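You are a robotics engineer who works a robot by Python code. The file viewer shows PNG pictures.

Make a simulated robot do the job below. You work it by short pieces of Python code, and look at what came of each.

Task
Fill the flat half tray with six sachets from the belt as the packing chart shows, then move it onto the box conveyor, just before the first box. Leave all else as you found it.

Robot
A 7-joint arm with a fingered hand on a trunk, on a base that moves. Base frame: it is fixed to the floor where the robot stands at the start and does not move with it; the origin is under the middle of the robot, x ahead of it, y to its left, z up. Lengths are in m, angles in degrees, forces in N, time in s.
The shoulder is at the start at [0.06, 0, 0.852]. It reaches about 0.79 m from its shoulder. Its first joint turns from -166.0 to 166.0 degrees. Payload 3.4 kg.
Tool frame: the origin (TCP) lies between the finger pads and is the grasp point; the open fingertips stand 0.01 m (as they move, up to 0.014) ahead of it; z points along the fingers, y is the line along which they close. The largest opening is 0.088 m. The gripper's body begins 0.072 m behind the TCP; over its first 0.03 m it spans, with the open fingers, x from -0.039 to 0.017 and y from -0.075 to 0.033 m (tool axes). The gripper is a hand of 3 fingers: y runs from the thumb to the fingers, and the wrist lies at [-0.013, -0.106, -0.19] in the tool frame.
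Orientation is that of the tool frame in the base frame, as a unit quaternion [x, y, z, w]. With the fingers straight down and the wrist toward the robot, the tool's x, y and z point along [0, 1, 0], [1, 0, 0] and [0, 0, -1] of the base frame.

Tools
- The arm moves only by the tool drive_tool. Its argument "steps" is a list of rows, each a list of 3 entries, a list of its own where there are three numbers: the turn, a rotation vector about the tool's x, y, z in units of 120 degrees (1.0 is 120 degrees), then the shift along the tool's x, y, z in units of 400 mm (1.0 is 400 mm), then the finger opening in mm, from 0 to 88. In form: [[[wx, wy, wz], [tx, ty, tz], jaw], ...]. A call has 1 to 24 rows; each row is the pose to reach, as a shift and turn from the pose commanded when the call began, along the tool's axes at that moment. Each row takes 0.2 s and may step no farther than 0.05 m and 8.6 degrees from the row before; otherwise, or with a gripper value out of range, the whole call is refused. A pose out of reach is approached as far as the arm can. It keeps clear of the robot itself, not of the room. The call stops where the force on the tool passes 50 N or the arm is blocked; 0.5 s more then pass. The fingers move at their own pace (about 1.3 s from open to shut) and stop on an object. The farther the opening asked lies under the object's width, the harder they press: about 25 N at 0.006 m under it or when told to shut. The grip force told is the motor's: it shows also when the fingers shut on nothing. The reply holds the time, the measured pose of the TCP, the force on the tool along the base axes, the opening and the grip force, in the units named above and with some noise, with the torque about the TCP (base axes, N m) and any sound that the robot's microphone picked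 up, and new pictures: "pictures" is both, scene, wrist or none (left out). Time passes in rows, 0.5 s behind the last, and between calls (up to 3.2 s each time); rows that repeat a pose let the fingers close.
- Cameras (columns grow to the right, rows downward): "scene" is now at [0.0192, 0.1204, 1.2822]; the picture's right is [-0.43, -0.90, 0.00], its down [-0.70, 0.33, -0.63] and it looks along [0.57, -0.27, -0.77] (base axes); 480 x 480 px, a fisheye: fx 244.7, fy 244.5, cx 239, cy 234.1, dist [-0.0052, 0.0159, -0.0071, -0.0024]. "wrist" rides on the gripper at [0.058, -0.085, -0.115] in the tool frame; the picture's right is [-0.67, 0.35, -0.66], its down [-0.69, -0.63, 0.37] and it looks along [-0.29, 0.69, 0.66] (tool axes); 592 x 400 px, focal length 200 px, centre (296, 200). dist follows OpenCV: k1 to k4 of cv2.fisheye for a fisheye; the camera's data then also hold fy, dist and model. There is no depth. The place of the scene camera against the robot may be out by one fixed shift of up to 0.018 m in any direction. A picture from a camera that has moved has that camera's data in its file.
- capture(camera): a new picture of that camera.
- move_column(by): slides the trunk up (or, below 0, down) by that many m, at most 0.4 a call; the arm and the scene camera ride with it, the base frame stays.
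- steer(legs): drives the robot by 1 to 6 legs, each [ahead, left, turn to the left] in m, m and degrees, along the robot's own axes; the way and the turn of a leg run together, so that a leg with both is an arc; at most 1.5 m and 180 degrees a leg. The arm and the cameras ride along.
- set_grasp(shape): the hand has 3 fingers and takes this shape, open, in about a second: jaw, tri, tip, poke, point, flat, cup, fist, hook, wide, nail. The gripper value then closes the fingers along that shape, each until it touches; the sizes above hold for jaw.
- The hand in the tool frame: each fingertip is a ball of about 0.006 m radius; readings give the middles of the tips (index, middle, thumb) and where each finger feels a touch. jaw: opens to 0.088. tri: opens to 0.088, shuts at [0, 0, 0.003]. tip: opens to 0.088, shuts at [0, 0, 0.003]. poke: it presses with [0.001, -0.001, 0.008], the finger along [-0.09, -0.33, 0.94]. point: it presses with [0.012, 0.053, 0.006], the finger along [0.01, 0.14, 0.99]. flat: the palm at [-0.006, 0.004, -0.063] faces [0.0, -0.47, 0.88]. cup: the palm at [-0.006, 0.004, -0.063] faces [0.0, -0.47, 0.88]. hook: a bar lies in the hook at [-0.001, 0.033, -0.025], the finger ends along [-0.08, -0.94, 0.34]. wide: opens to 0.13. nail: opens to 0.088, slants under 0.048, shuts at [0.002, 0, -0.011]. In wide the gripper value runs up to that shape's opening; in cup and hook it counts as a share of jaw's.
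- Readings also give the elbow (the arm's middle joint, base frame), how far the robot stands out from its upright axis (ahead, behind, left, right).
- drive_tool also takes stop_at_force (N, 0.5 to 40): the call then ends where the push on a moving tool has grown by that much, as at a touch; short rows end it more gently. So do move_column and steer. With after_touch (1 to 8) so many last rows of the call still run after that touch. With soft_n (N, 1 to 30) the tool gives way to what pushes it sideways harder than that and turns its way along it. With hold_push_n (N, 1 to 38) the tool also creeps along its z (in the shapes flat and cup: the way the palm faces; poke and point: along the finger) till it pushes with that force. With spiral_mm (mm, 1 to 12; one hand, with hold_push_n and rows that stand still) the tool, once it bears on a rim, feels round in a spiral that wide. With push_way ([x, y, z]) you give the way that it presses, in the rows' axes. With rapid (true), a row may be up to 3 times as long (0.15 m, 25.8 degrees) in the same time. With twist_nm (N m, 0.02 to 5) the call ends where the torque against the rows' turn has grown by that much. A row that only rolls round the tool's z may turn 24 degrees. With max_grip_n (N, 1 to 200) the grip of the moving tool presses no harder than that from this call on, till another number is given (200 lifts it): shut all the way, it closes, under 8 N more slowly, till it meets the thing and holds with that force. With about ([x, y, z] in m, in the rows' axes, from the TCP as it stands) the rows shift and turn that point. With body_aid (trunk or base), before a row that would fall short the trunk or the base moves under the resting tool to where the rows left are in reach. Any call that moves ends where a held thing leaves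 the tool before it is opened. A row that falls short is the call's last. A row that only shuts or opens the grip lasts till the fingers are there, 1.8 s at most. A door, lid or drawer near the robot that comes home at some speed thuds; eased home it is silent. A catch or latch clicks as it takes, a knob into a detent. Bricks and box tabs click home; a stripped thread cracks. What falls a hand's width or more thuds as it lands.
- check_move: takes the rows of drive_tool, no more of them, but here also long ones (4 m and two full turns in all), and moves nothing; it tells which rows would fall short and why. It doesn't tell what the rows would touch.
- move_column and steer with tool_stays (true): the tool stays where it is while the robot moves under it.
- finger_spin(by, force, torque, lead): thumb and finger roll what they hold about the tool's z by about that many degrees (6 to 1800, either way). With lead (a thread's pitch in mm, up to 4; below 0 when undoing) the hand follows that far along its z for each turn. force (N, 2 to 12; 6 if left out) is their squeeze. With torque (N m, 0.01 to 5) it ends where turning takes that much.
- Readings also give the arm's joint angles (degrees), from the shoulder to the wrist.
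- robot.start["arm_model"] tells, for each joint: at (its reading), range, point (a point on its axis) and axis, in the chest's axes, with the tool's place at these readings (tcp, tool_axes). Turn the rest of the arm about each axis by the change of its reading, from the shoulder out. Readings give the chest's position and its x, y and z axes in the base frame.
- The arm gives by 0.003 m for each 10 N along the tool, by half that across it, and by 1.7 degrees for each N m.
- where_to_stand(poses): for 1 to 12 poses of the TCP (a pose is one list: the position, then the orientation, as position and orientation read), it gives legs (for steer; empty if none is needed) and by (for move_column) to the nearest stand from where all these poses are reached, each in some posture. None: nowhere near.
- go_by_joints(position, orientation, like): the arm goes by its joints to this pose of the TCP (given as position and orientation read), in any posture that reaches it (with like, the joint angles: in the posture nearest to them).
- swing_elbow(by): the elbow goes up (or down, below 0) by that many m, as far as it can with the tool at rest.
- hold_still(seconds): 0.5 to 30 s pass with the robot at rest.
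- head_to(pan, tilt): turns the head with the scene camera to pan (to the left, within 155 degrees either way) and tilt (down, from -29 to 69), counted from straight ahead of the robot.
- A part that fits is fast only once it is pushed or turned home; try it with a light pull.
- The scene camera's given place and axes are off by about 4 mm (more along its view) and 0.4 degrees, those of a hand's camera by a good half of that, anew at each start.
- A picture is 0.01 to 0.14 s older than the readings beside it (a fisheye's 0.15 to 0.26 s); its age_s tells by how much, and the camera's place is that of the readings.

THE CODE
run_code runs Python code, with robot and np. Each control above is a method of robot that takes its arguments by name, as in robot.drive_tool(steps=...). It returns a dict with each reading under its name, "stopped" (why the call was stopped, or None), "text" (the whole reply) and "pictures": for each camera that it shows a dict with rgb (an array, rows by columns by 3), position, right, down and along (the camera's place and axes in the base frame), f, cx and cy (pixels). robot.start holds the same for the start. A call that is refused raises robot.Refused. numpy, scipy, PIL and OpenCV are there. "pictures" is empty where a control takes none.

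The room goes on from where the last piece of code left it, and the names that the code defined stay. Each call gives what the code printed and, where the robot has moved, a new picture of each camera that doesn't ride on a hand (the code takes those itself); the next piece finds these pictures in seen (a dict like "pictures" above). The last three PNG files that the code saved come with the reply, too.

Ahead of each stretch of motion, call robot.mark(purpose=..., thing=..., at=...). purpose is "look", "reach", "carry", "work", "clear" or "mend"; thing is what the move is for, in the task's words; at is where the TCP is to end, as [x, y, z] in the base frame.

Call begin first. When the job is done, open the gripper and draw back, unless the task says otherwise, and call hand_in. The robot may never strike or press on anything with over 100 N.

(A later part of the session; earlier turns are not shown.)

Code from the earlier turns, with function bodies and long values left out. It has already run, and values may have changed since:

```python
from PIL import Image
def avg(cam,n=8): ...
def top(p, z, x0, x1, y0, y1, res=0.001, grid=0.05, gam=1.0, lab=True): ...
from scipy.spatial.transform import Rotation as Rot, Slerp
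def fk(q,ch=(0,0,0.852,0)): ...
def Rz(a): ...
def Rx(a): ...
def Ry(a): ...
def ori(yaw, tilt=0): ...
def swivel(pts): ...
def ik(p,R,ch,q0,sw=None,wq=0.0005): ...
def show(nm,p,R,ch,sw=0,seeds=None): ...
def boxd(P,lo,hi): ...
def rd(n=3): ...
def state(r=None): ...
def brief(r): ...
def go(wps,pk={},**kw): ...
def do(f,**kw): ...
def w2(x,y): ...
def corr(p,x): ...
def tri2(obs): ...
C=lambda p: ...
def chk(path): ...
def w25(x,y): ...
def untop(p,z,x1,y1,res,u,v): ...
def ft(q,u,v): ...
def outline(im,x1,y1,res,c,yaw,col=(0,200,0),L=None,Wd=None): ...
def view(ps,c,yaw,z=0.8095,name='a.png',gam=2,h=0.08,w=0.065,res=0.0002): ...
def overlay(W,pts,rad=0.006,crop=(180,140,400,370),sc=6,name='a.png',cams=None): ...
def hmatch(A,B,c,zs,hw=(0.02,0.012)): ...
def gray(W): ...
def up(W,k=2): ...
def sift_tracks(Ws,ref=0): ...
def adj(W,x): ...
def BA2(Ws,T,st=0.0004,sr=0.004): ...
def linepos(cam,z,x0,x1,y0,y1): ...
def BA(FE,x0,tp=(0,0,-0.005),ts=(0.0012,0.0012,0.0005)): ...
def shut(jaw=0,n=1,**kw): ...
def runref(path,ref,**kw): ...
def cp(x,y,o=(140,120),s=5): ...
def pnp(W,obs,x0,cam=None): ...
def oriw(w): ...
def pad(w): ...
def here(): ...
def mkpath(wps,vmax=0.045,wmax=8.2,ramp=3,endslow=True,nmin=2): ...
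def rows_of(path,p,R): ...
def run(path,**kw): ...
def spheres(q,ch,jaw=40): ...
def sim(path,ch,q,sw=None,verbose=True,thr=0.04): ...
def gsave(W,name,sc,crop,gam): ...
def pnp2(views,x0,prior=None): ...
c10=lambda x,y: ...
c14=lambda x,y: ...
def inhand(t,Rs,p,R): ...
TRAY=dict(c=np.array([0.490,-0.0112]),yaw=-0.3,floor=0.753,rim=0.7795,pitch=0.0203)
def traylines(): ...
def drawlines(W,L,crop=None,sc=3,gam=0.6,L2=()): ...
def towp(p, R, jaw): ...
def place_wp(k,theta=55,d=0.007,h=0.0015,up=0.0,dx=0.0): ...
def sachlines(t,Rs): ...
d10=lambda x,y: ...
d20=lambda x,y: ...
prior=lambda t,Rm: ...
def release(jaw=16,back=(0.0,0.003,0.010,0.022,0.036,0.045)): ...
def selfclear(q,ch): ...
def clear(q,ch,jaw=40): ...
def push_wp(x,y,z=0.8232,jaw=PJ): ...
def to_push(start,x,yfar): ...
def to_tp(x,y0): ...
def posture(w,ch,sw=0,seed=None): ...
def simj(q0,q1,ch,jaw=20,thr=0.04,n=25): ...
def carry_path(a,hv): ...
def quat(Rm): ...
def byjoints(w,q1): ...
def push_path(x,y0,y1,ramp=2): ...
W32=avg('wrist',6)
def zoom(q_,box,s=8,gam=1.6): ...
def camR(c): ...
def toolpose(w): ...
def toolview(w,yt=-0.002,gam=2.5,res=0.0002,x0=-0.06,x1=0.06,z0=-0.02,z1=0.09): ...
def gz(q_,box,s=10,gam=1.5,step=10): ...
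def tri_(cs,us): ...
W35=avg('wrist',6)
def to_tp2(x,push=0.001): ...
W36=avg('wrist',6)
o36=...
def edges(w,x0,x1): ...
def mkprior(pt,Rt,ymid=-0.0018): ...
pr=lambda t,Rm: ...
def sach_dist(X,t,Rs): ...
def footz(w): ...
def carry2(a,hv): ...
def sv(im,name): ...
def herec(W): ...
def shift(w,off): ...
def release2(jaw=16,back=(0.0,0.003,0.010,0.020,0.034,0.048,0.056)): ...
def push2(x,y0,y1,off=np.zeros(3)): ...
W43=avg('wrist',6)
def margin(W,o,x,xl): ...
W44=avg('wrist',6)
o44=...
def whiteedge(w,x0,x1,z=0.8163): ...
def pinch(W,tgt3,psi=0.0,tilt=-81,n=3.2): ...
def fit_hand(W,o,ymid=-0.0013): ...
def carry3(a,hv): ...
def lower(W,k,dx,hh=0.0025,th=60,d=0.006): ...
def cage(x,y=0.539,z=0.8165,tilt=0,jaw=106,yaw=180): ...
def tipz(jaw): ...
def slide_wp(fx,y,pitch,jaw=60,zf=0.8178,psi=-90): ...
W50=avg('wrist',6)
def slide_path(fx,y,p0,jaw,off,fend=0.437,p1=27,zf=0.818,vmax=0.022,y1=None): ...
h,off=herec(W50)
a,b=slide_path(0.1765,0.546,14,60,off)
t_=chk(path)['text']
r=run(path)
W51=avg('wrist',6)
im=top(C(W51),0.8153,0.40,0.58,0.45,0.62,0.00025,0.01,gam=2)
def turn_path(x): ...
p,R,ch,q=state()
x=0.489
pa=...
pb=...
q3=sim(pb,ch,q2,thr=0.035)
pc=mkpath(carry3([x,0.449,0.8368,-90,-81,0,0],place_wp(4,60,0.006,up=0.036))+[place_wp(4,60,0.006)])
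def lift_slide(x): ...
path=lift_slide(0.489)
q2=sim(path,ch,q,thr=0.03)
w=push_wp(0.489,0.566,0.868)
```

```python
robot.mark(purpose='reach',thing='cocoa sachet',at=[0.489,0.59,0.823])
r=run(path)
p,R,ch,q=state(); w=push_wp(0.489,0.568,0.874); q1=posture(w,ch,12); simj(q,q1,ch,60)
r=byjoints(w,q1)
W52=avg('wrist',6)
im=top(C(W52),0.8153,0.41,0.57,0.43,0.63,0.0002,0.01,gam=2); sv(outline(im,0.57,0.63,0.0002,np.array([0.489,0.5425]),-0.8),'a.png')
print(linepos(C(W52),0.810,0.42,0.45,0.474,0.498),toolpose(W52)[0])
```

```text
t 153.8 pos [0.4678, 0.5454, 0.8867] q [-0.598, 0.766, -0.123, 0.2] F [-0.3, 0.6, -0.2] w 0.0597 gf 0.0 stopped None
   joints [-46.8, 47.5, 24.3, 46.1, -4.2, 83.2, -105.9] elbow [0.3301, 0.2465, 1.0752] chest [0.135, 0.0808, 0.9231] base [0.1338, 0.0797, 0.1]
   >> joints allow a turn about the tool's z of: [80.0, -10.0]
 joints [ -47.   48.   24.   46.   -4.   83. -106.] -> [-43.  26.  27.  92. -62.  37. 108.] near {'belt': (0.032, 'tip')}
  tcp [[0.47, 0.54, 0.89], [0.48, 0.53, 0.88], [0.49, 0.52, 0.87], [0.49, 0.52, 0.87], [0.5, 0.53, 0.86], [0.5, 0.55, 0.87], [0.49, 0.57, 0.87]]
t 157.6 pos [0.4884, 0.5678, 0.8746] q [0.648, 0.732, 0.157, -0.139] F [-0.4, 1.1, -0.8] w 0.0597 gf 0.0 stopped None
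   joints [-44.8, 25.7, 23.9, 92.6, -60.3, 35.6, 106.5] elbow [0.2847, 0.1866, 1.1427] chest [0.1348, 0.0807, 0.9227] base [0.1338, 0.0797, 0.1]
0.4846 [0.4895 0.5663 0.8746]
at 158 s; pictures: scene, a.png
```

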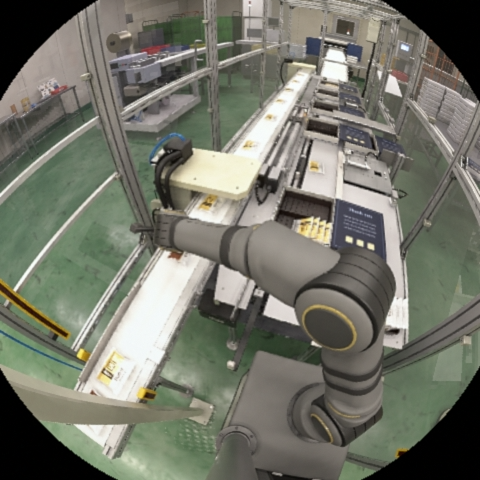

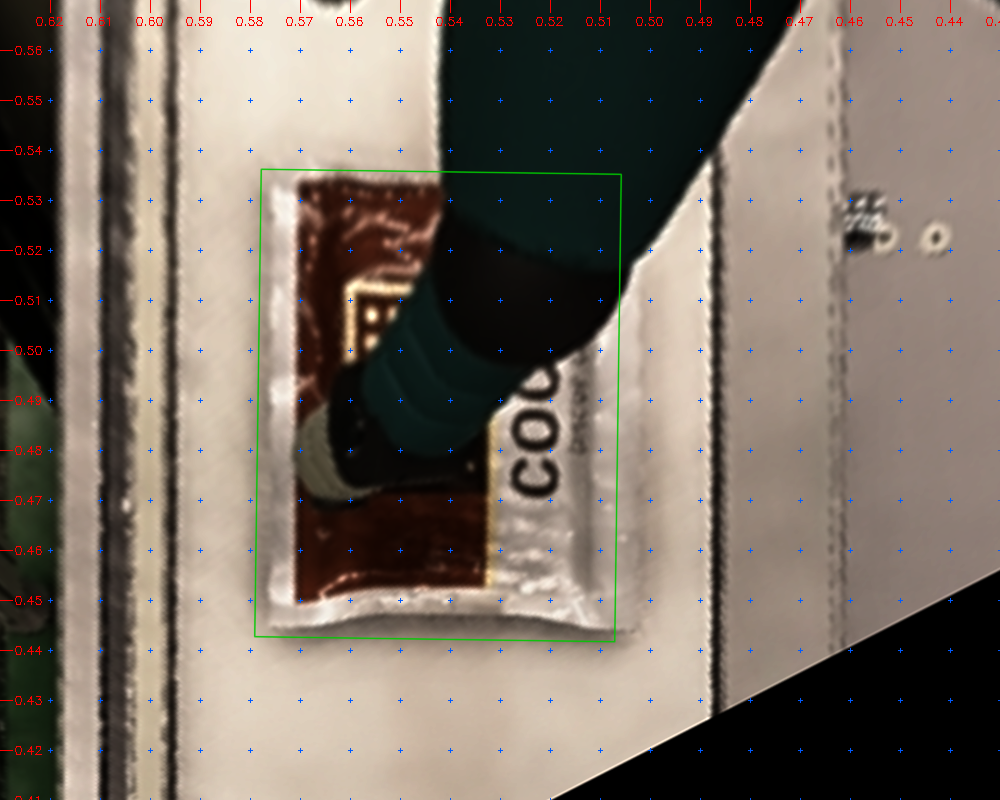

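```python
h,off=herec(W52); x=0.4905
p,R,ch,q=state(); path=push2(x,0.588,0.514,off); print(len(path)); sim(path,ch,q,thr=0.03)
t_=chk(path)['text']; assert 'every row' in t_
robot.mark(purpose='work',thing='cocoa sachet',at=[x,0.512,0.823])
r=run(path)
W53=avg('wrist',6)
view([W53],(x,0.472),0.0,z=0.8165)
sv(gz(W53,(250,195,400,375),7,1.3),'b.png')
print(linepos(C(W53),0.810,x-0.064,x-0.052,0.474,0.496),toolpose(W53)[0])
```

```text
13
 rows 13 bad 0 qend [-46.  21.  16. 109. -74.  25. 123.] qmin [-50.  21.  16.  89. -74.  25. 106.] qmax [-45.  34.  24. 109. -60.  36. 123.] maxstep [1. 3. 1. 3. 2. 1. 3.] elbow [0.27 0.18 1.15]
  near: {'belt': (0.001, 'tip'), 'rail_far': (0.001, 'thumb')}
check: every row is in reach
fingertips at the last pose, as now bent (base frame): [[0.525, 0.526, 0.823], [0.527, 0.512, 0.818], [0.453, 0.512, 0.819]]
t 160.6 pos [0.4899, 0.5157, 0.8231] q [0.649, 0.733, 0.155, -0.135] F [0.3, -0.1, 0.0] w 0.0598 gf 0.1 stopped None
   joints [-46.6, 21.0, 15.7, 108.3, -72.7, 25.1, 121.7] elbow [0.2721, 0.177, 1.1541] chest [0.1348, 0.0806, 0.9227] base [0.1338, 0.0796, 0.1]
   >> joints allow a turn about the tool's z of: [120.0, -10.0]
0.4855 [0.4905 0.5161 0.8234]
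at 161 s; pictures: scene, a.png, b.png
```

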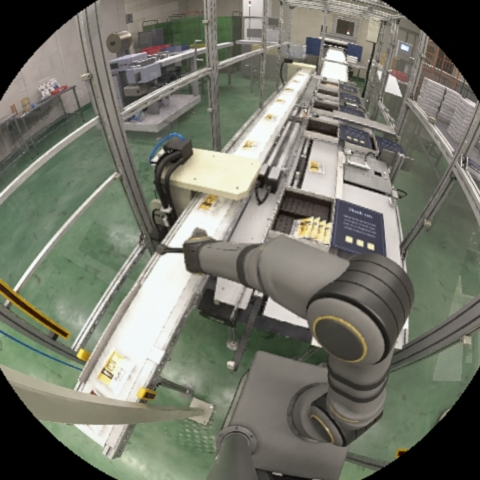

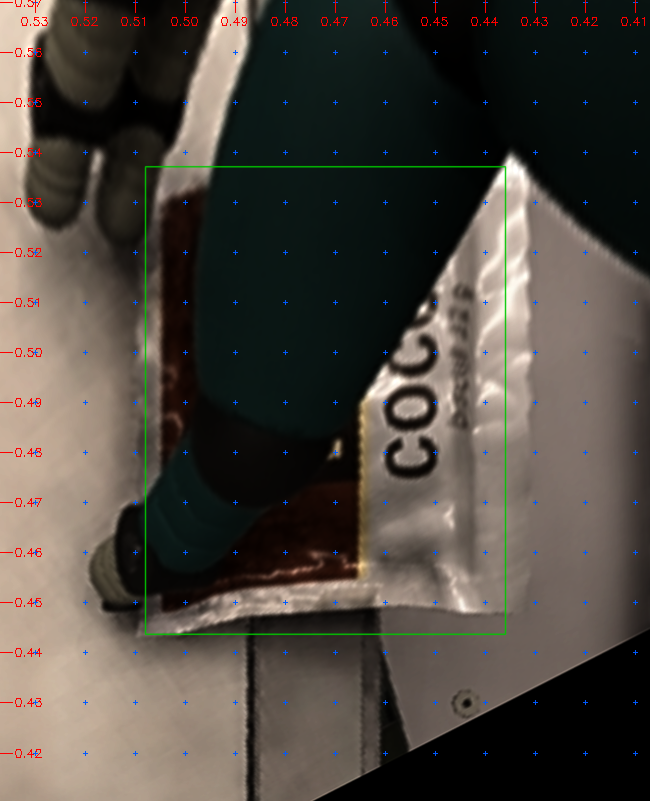

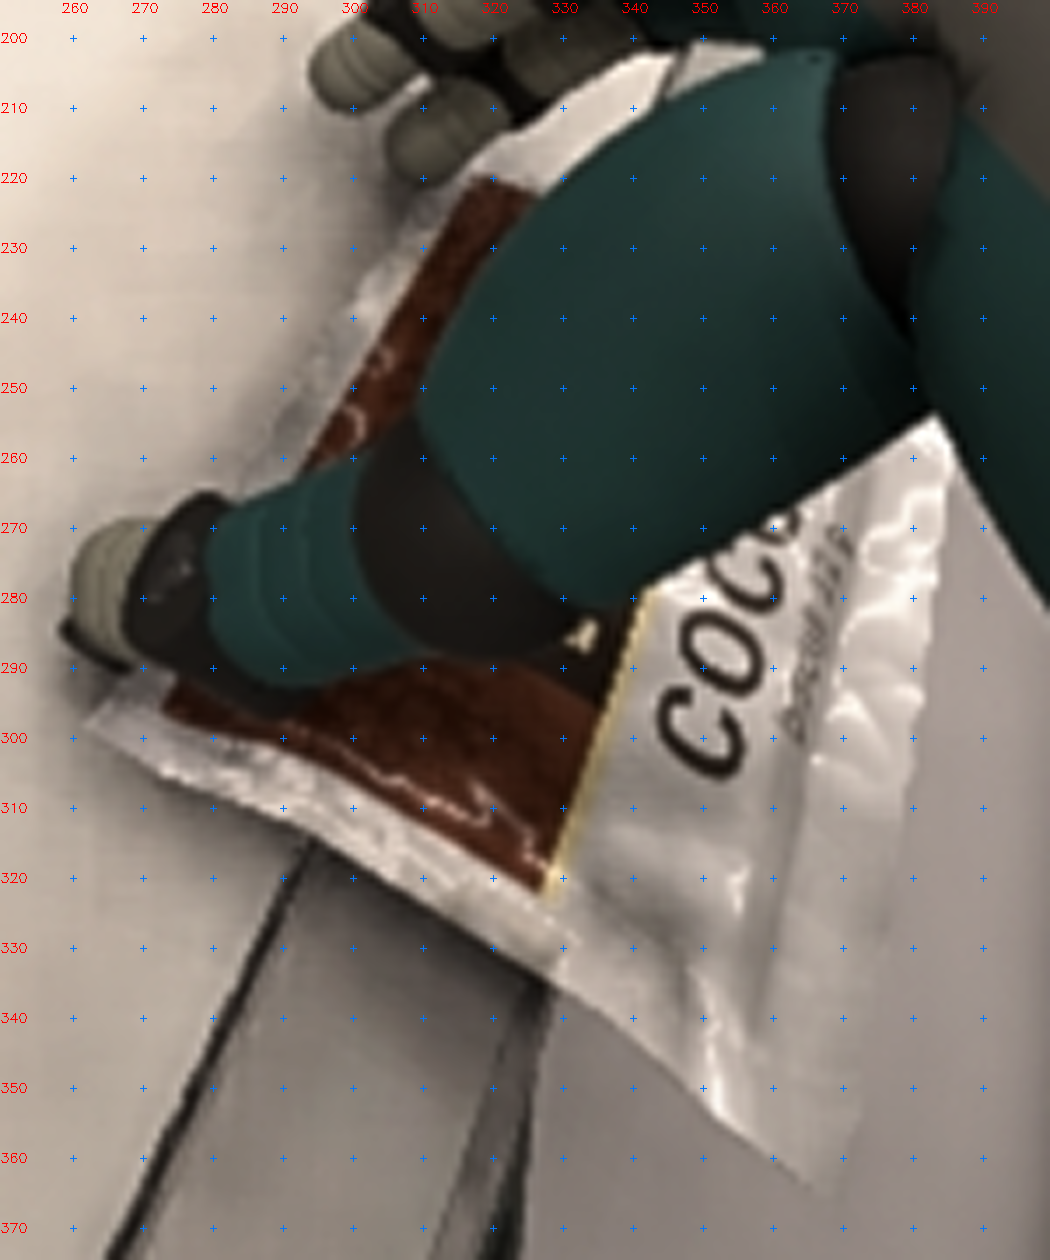

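```python
o53={'y1':(272.5,296.8),'y2':(327.3,322.5),'y3':(316.7,219.8),'c1':(261,298),'c4':(368,366)}
t,Rs=margin(W53,o53,x,x-0.064)
print([ (toolpose(w_)[0][1]-linepos(C(w_),0.810,xl,xl+0.012,0.474,0.496)).round(4) for w_,xl in ((W32,0.385),(W35,0.385),(W43,0.275),(W53,x-0.064))])
```

```text
res [-0.9 -0.4  0.5 -0.5  0.   0.   0.5  0.6 -0.3  0.2]
centre [0.4908 0.4739 0.8185] [-10.2   1.9  -0.5] dark 0.4855 margin tilted 0.0119 level 0.0106
[np.float64(0.0289), np.float64(0.0265), np.float64(0.0293), np.float64(0.0306)]
at 161 s; pictures: none, as the robot has not moved
```

```python
def to_tp2(x,push=0.001):
    h=np.array(here(),float); d=lambda dy,dz: h+np.array([0,dy-push,dz,0,0,0,0])
    pre=[d(0,0),d(0,0.001),d(0.001,0.005)]
    rest=mkpath([pre[-1],d(0.003,0.016),[x,0.488,0.866,-8,-30,50,0],[x,0.425,0.868,-52,-56,40,0],[x,0.402,0.838,-82,-76,34,0],[x,0.409,0.8200,-90,-81,34,0]])
    return np.vstack([pre,rest])
p,R,ch,q=state(); path=to_tp2(0.491,push=0.0041); print(len(path)); sim(path,ch,q,thr=0.03)
t_=chk(path)['text']; assert 'every row' in t_
robot.mark(purpose='reach',thing='cocoa sachet',at=[0.491,0.45,0.818])
r=run(path)
W54=avg('wrist',6)
view([W54],(0.491,0.47),0.0,z=0.8163)
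sv(gz(W54,(190,190,310,300),9,2.5),'b.png')
print(edges(W54,0.55,0.565),whiteedge(W54,0.49,0.53),toolpose(W54)[0])
```

```text
20
 rows 20 bad 0 qend [-15.  14.  15. 125.  67.  37.  64.] qmin [-47.   1.  14. 108. -74.  23.  64.] qmax [-15.  21.  19. 127.  67.  37. 126.] maxstep [ 3.  4.  2.  2. 15.  4. 10.] elbow [0.29 0.11 1.17]
  near: {'belt': (0.001, 'tip'), 'table': (0.024, 'pip'), 'sideguide': (0.014, 'pip')}
check: every row is in reach
fingertips at the last pose, as now bent (base frame): [[0.496, 0.407, 0.783], [0.481, 0.406, 0.784], [0.491, 0.416, 0.856]]
t 165.2 pos [0.4896, 0.409, 0.8199] q [0.761, -0.001, 0.0, -0.649] F [0.3, 0.2, -0.1] w 0.0346 gf 0.1 stopped None
   joints [-14.3, 14.1, 15.5, 125.6, 67.0, 37.3, 64.2] elbow [0.2864, 0.1126, 1.1653] chest [0.1349, 0.0803, 0.9227] base [0.1338, 0.0797, 0.1]
   >> joints allow a turn about the tool's z of: [150.0, -20.0]
[np.float64(0.4851), np.float64(0.4616), np.float64(0.4564)] 0.4316 [0.4899 0.4076 0.8195]
at 165 s; pictures: scene, a.png, b.png
```

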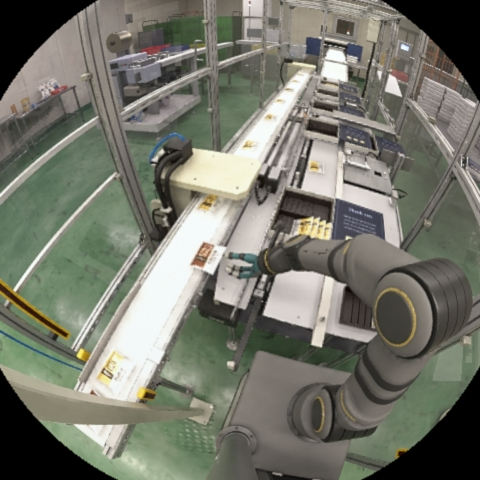

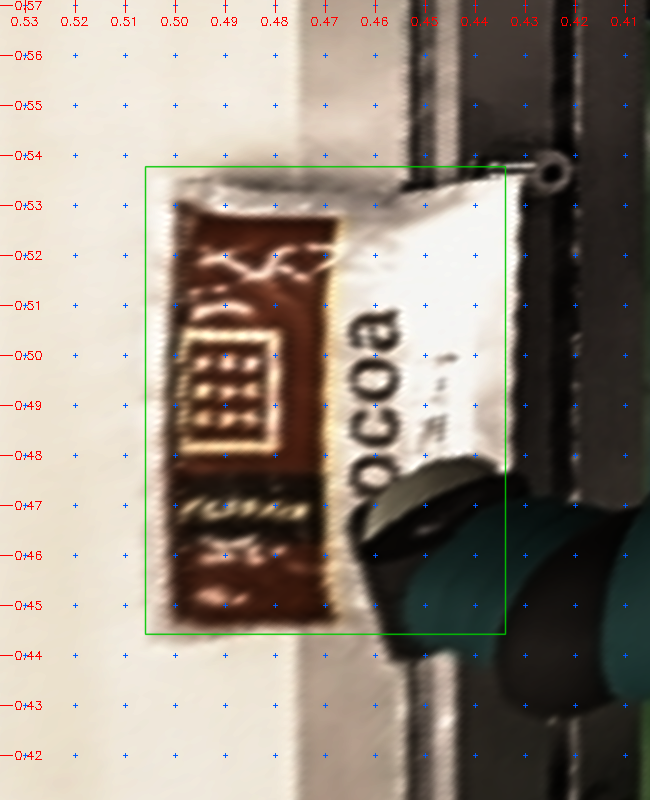

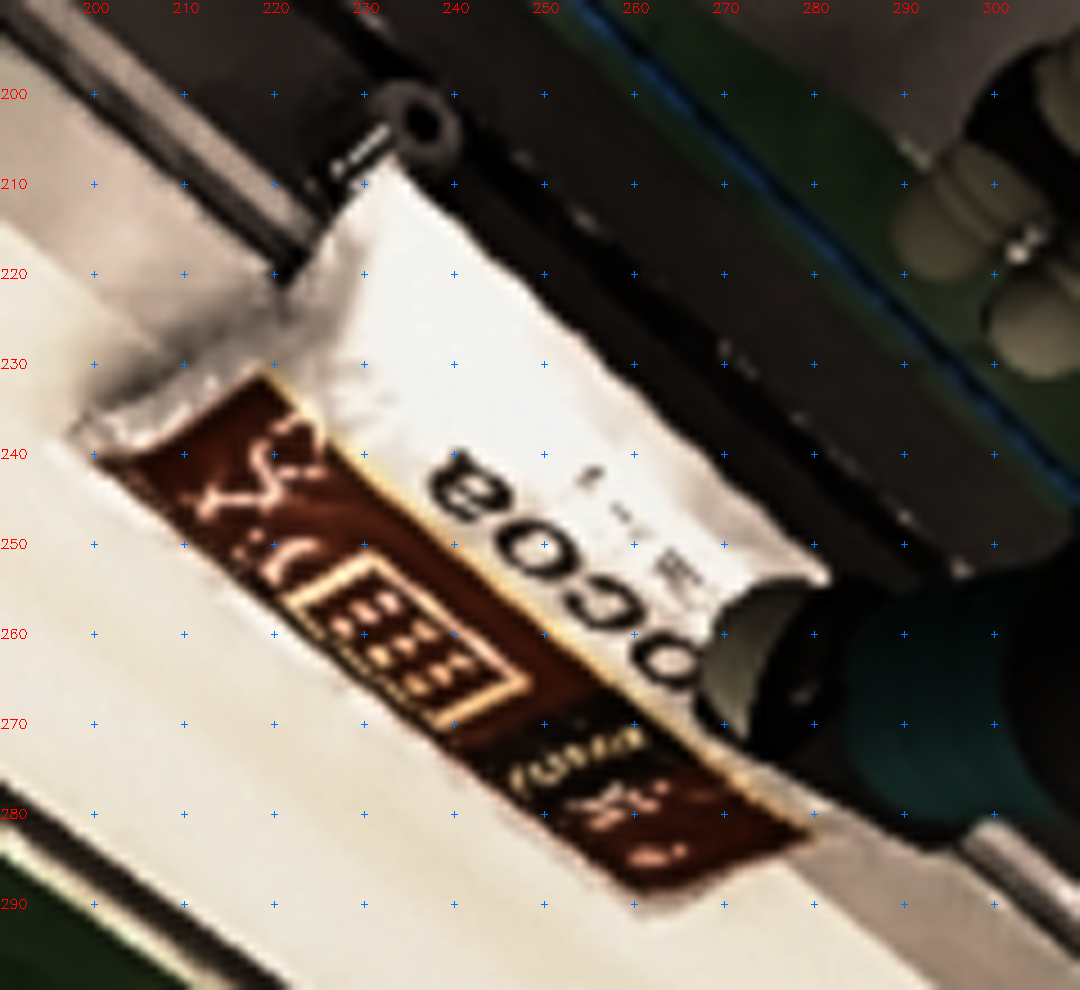

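```python
o54={'y1':(261.5,289.7),'y2':(280,282.5),'y3':(199.7,240.5),'y4':(219,231),'c3':(232.7,206.8),'l2':(230.8,250.8),'l3':(248.8,265.6),'c2':(196.3,237.8)}
def pinch_target(W,o,x,xl):
    t,Rs=pnp2([(C(W),o,1)],np.array([x,0.47,0.816,0,0,0.])); e=Rot.from_matrix(Rs).as_euler('xyz',degrees=True)
    ed=edges(W,xl,xl+0.015); dz=0.6*(t[2]-0.8162); dy=ed[2]-0.4590-1.4*dz
    print(t.round(4),e.round(1),ed,'dz',round(dz,4),'dy',round(dy,4))
    return [t[0]+0.0008,0.4500+dy,0.8176+dz],e[2]
print(pinch_target(W36,o36,0.45,0.505)); print(pinch_target(W44,o44,0.338,0.395))
tg,ps=pinch_target(W54,o54,0.49,0.55); print(tg,ps)
assert abs(tg[1]-0.449)<0.004 and abs(tg[2]-0.8176)<0.002
r=pinch(W54,tg,psi=ps*0.7)
W55=avg('wrist',6)
sv(gz(W55,(200,175,350,300),8,2.5),'b.png'); print(toolpose(W55)[0])
```

```text
res [-0.  -0.2  0.5  0.6  0.6 -0.4  0.8 -0.2 -0.3  0.2 -0.  -0.5 -0.8 -0.3 -0.8  1.1]
[0.4489 0.4706 0.8159] [ 0.5  0.9 -0.1] [np.float64(0.4876), np.float64(0.4637), np.float64(0.4585)] dz -0.0002 dy -0.0002
([np.float64(0.4496526467276677), np.float64(0.44978587579847296), np.float64(0.8173958030010907)], np.float64(-0.0733793533321448))
res [-1.3 -0.4  0.9  0.2  0.4  0.1  0.4  0.4 -0.4 -0.7  0.2  0.5 -0.5 -0.2  0.2  0.1 -0.1 -0. ]
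[0.3389 0.4709 0.8169] [1.4 0.3 1.2] [np.float64(0.4899), np.float64(0.4658), np.float64(0.4602)] dz 0.0004 dy 0.0006
([np.float64(0.3397450063170147), np.float64(0.45060497779417114), np.float64(0.8180250158613063)], np.float64(1.1701456620090127))
res [-0.1  0.   0.9  0.5  0.7 -0.5  0.9 -0.6 -0.3  0.7 -0.1 -0.2 -0.9 -0.7 -1.   1.1]
[0.4887 0.4679 0.8159] [-0.   1.1 -0. ] [np.float64(0.4851), np.float64(0.4616), np.float64(0.4564)] dz -0.0002 dy -0.0023
[np.float64(0.4894689453164496), np.float64(0.44768600166396283), np.float64(0.8173957130971694)] -0.04316827855139103
t 166.7 pos [0.4896, 0.4483, 0.8176] q [0.761, -0.001, 0.0, -0.649] F [0.9, 0.5, -0.1] w 0.0346 gf 0.1 stopped None
   joints [-18.7, 18.3, 17.5, 120.5, 66.5, 32.9, 69.0] elbow [0.2988, 0.1266, 1.1588] chest [0.1349, 0.0804, 0.9227] base [0.1338, 0.0797, 0.1]
   >> joints allow a turn about the tool's z of: [150.0, -10.0]
t 168.3 pos [0.4896, 0.4487, 0.8173] q [0.761, 0.0, 0.0, -0.649] F [-0.5, -0.1, 0.1] w 0.004 gf 3.2 stopped None
   joints [-18.7, 18.3, 17.6, 120.5, 66.6, 32.8, 68.9] elbow [0.2993, 0.125, 1.1601] chest [0.1349, 0.0804, 0.9227] base [0.1338, 0.0796, 0.1]
   >> mean force: [0.18, -0.12, 0.0]
   >> touch: [[0.0046, 0.001, 0.0044], [-0.0104, 0.0007, 0.0024], [-0.0002, -0.0097, 0.0029]]
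   >> joints allow a turn about the tool's z of: [150.0, -10.0]
   tips [[0.0051, 0.0052, 0.0036], [-0.009, 0.0058, 0.0041], [0.0, -0.0141, 0.0029]]
[0.4892 0.4485 0.8158]
at 168 s; pictures: scene, b.png
```

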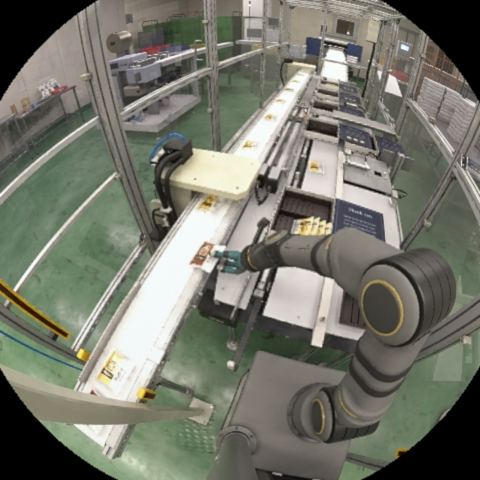

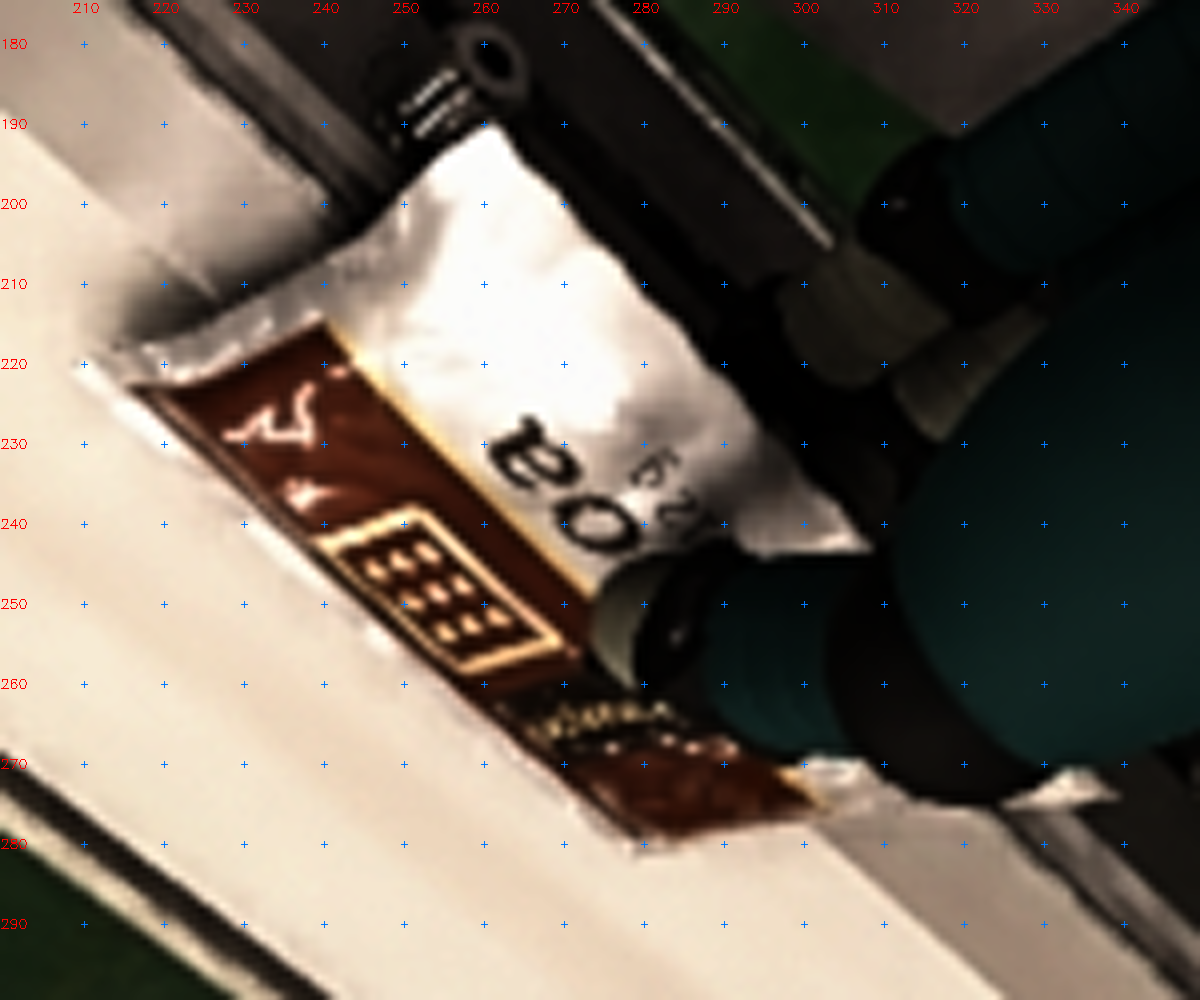

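```python
o55={'y1':(281,281),'y2':(302,276),'y3':(215,222.5),'y4':(240,214.2),'c3':(261,189.8),'l2':(251.5,237.5),'l3':(270.5,255),'l1':(238.5,242.5),'l4':(257.5,259),'c2':(208.3,220.5),'c4':(339.5,274.3)}
TH,RH=fit_hand(W55,o55,ymid=-0.004)
def carry4(a,hv):
    a=np.array(a,float); c=carry3(a+[0,-0.001,0.02,0,0,0,0],hv); return [a]+c
def do_carry(k,thing):
    p,R,ch,q=state(); hv=place_wp(k,60,0.006,up=0.036,dx=-0.0015); print(np.round(hv,3))
    path=mkpath(carry4(here(),hv),ramp=4); print(len(path)); sim(path,ch,q,thr=0.03)
    print(np.round([footz(w).mean(0) for w in path],3).T)
    t_=chk(path)['text']; assert 'every row' in t_ and len(path)<=24
    robot.mark(purpose='carry',thing=thing,at=[float(v) for v in place_wp(k,60,0.006)[:3]])
    r=run(path); print(r['fingertips'])
    W=avg('wrist',6); pt,Rt=toolpose(W)
    sv(drawlines(W,traylines(),(150,140,400,370),5,0.8,sachlines(Rt@TH+pt,Rt@RH)),'a.png'); sv(gz(W,(200,175,350,300),8,1.0),'b.png'); return W
W56=do_carry(4,'cocoa sachet')
```

```text
res [-1.5 -1.1  3.4  0.9 -0.1 -0.2  1.1  0.4 -0.6 -0.7 -0.1  0.6 -0.7 -0.   0.4  0.5 -1.3 -0.4  0.5  0.1  0.3 -0.2  0.2]
centre in tool [ 0.0011 -0.005   0.0201] rot vs nominal (sachet xyz) [ 3.5 -0.6 -5.1] pinch in sachet [ 0.0004 -0.0172 -0.0011]
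[   0.491   -0.039    0.837 -100.623  -26.948    0.      10.143]
16
 rows 16 bad 0 qend [ 10.   0. -10. 120. -13.  61.  76.] qmin [-19.  -6. -10. 117. -13.  33.  69.] qmax [ 10.  18.  18. 128.  67.  72.  78.] maxstep [3. 5. 3. 3. 8. 6. 5.] elbow [0.23 0.07 1.18]
  near: {'belt': (0.001, 'tip'), 'tray': (0.017, 'tip')}
[[ 0.494  0.493  0.492  0.494  0.497  0.5    0.501  0.502  0.501  0.5    0.499  0.497  0.496  0.493  0.491  0.491]
 [ 0.505  0.501  0.48   0.439  0.397  0.355  0.313  0.27   0.227  0.183  0.138  0.092  0.047  0.019  0.001 -0.007]
 [ 0.826  0.847  0.868  0.876  0.879  0.88   0.879  0.876  0.87   0.864  0.856  0.847  0.836  0.815  0.799  0.791]]
check: every row is in reach
fingertips at the last pose, as now bent (base frame): [[0.495, -0.041, 0.829], [0.481, -0.042, 0.83], [0.491, -0.025, 0.839]]
t 172.3 pos [0.4904, -0.0379, 0.8362] q [0.972, -0.004, -0.043, -0.233] F [-1.1, 0.1, -0.1] w 0.0038 gf 3.6 stopped None
   joints [10.6, 0.3, -9.7, 120.2, -12.6, 61.0, 74.8] elbow [0.2291, 0.0693, 1.1822] chest [0.1344, 0.0802, 0.9208] base [0.1338, 0.0796, 0.1]
   >> touch: [[0.0056, 0.0009, 0.0039], [-0.0098, 0.0021, 0.0026], [0.0007, -0.0077, 0.0032]]
   >> joints allow a turn about the tool's z of: [120.0, -250.0]
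[[0.0058, 0.005, 0.0045], [-0.01, 0.0065, 0.0034], [0.0, -0.0133, 0.0031]]
at 172 s; pictures: scene, a.png, b.png
```

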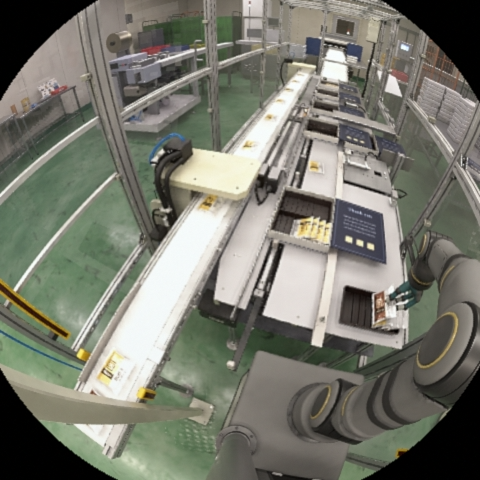

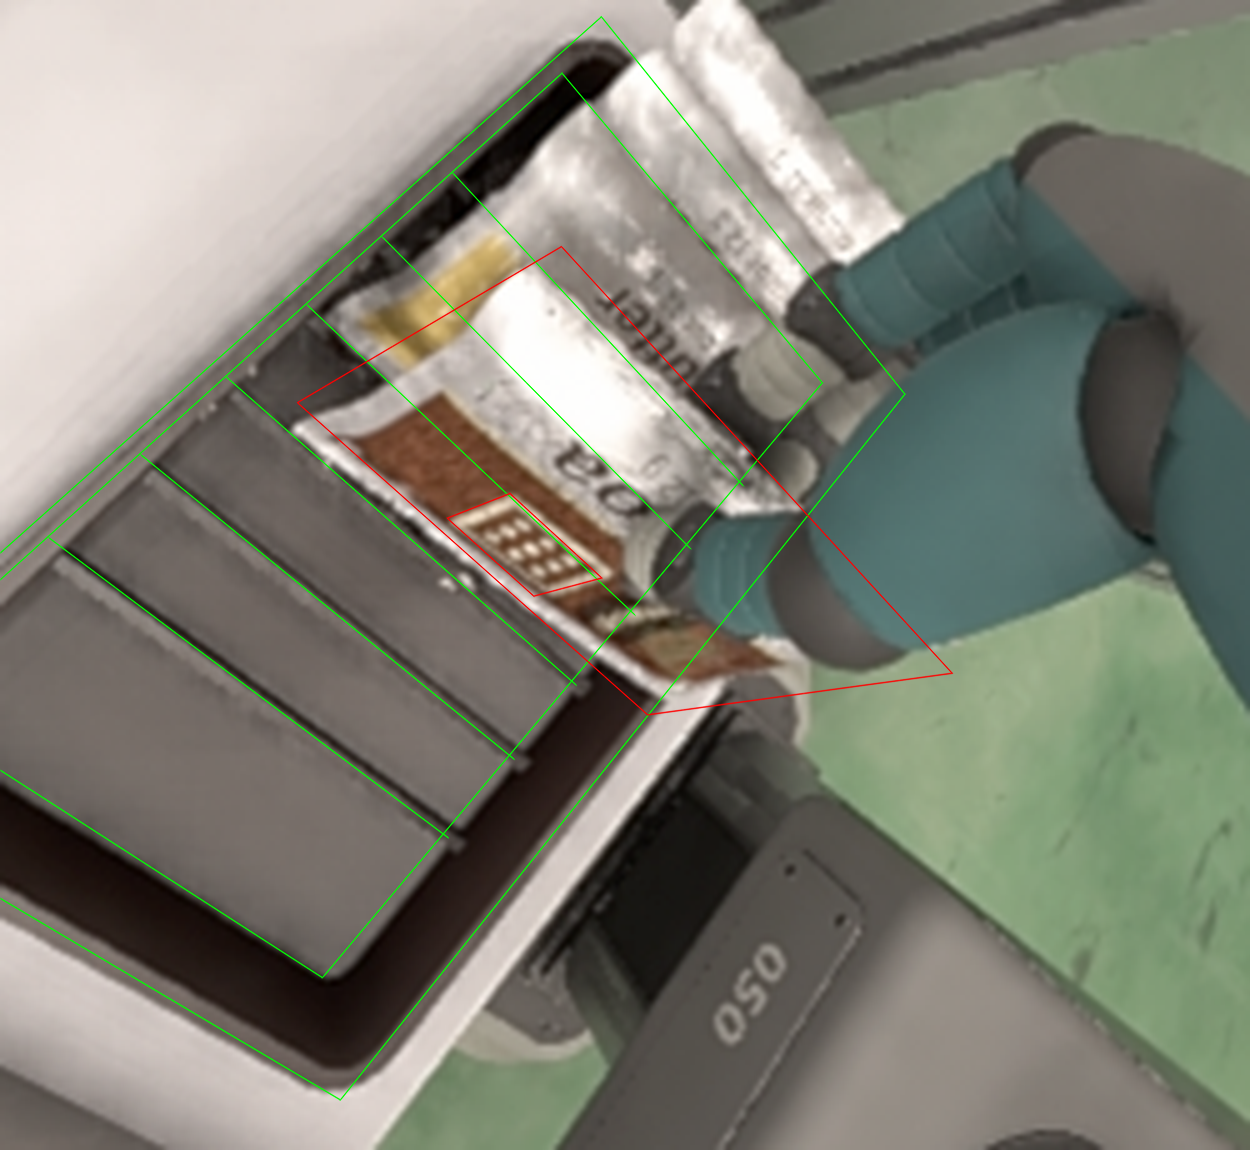

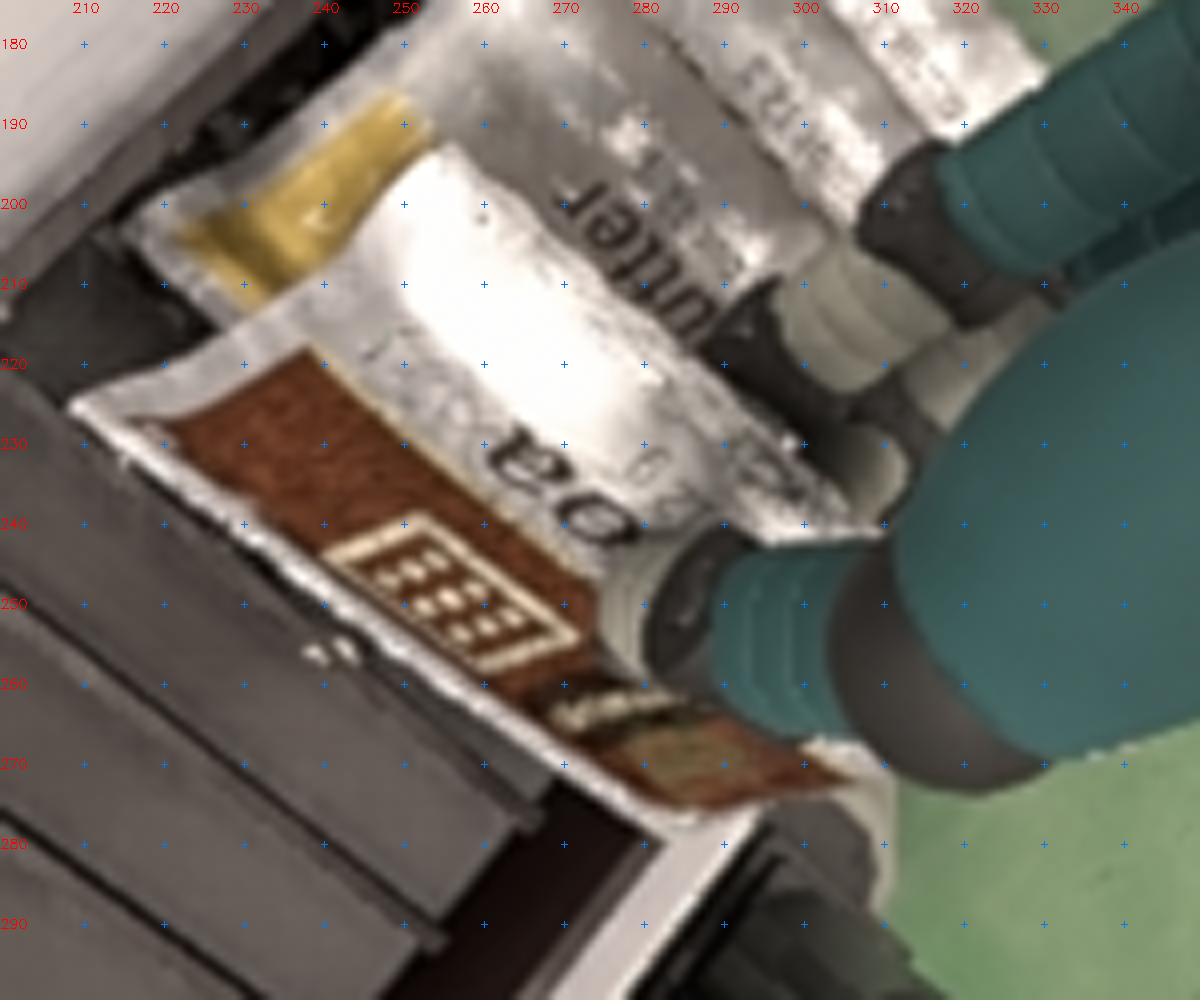

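```python
o56={'y1':(283,274.5),'y2':(304,272.3),'y3':(215.5,226.3),'y4':(238,217.7),'c3':(255,192),'l2':(252,238.3),'l3':(272.5,254.2),'l1':(239,243.8),'l4':(260,258.8),'c2':(207.5,225),'c1':(281,277)}
TH0,RH0=TH,RH
TH,RH=fit_hand(W56,o56,ymid=-0.0035)
pt,Rt=toolpose(W56)
sv(drawlines(W56,traylines(),(150,140,400,370),5,0.8,sachlines(Rt@TH+pt,Rt@RH)),'a.png')
im=top(C(W56),0.7795,0.42,0.57,-0.12,0.10,0.0002,0.01,gam=0.7); im2=top(C(W56),0.756,0.42,0.57,-0.12,0.10,0.0002,0.01,gam=0.7)
sv(np.vstack([im,im2]),'b.png'); print(np.round(place_wp(4,60,0.006),3))
```

```text
res [ 0.1  0.7  4.  -0.2 -1.8 -0.7  0.6  0.2  0.1  0.5 -0.7  1.  -1.4 -0.3  0.5  0.5 -1.9 -1.1  0.  -0.9  2.   0.4  0.7]
centre in tool [ 0.0011 -0.0039  0.0201] rot vs nominal (sachet xyz) [ 2.4 -5.9 -3.4] pinch in sachet [-0.0002 -0.0172 -0.0004]
[   0.491   -0.038    0.802 -102.205  -28.147    0.       6.031]
at 172 s; pictures: a.png, b.png
```

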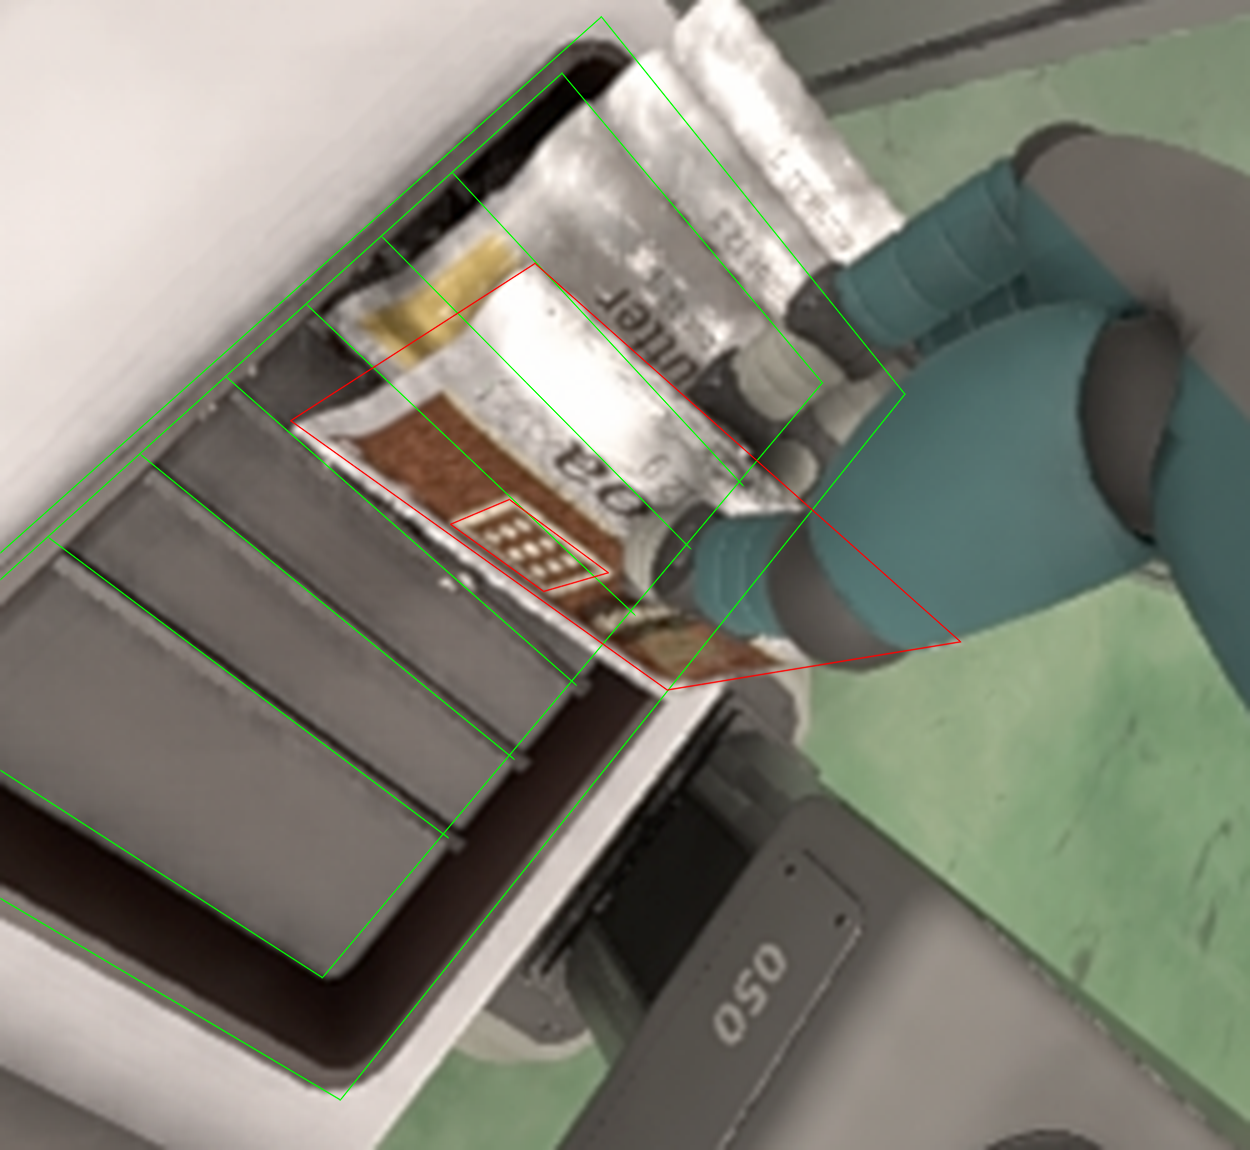

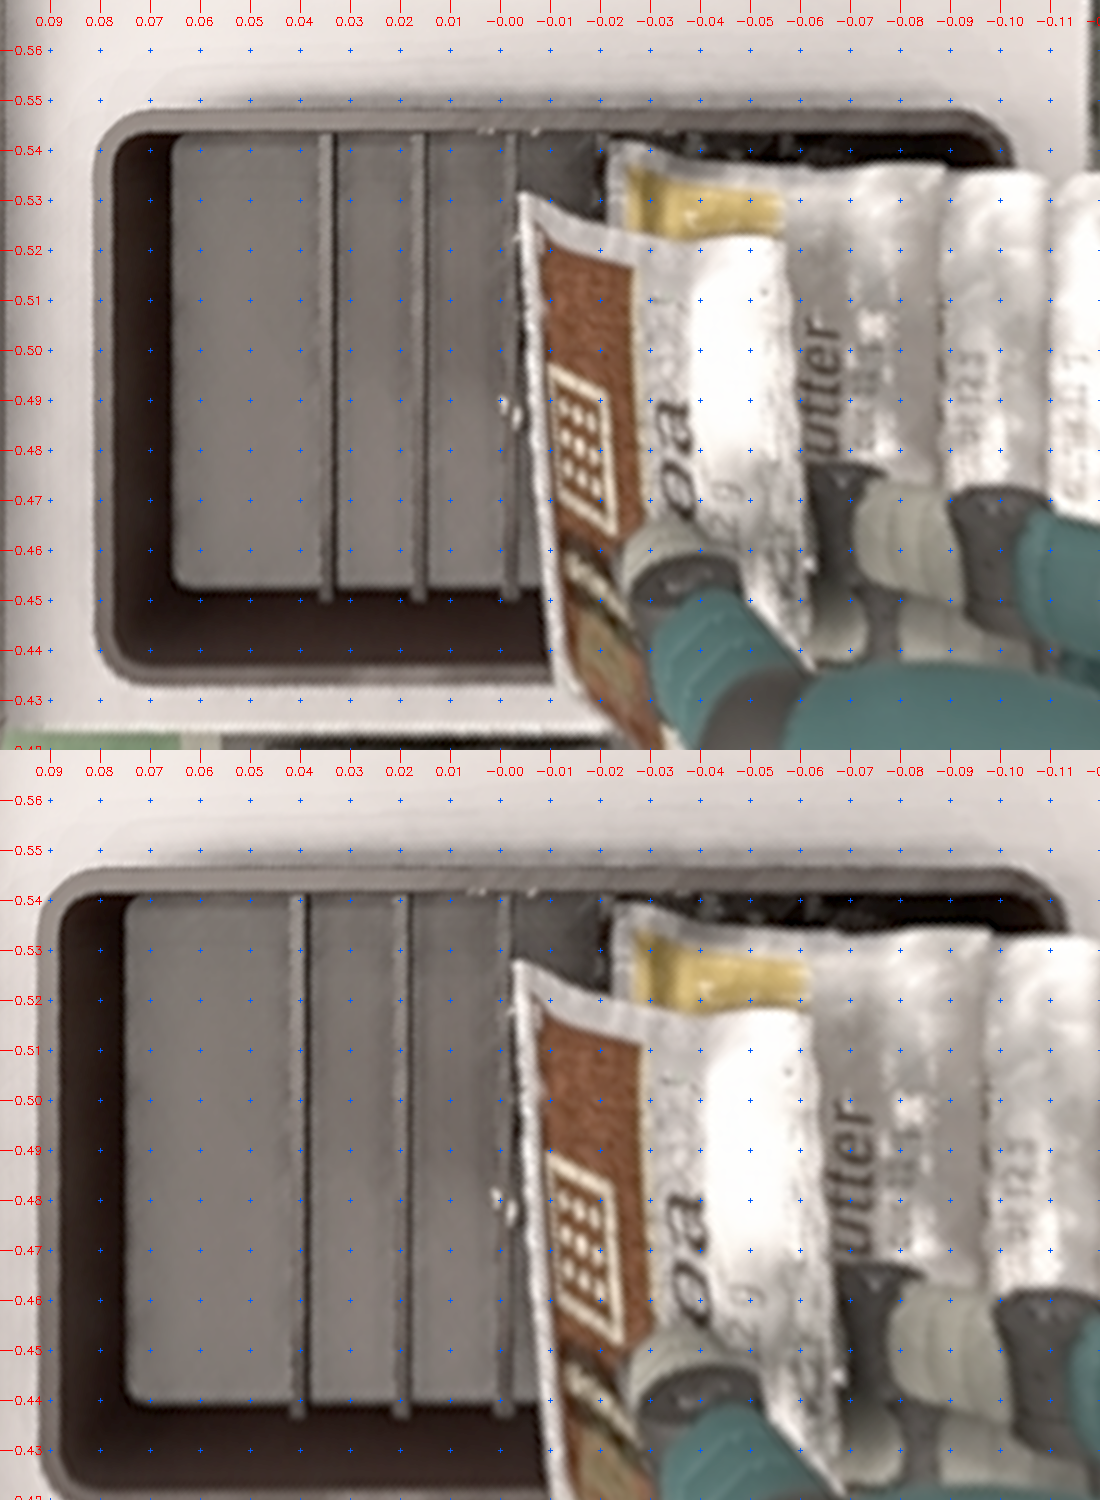

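```python
TRAY['c']=np.array([0.4905,-0.011]); TRAY['yaw']=-0.3
W57=lower(W56,4,0.0,hh=0.003)
```

```text
t 173.8 pos [0.4903, -0.0385, 0.8006] q [0.969, -0.047, -0.037, -0.238] F [-0.2, 0.2, 0.1] w 0.0038 gf 3.1 stopped None
   joints [10.6, 5.0, -9.7, 122.1, -12.0, 56.2, 80.3] elbow [0.2501, 0.0665, 1.1763] chest [0.1344, 0.0802, 0.9208] base [0.1338, 0.0797, 0.1]
   >> touch: [[0.0058, 0.0005, 0.0031], [-0.0098, 0.0015, 0.0028], [0.0001, -0.0079, 0.0029]]
   >> joints allow a turn about the tool's z of: [130.0, -50.0]
[[0.0058, 0.005, 0.0045], [-0.01, 0.0065, 0.0034], [0.0, -0.0133, 0.0031]]
[ 0.4911 -0.0391  0.8014] [   0.49     -0.0376    0.8032 -102.2051  -28.1465    0.        6.8313]
at 175 s; pictures: scene, a.png
```

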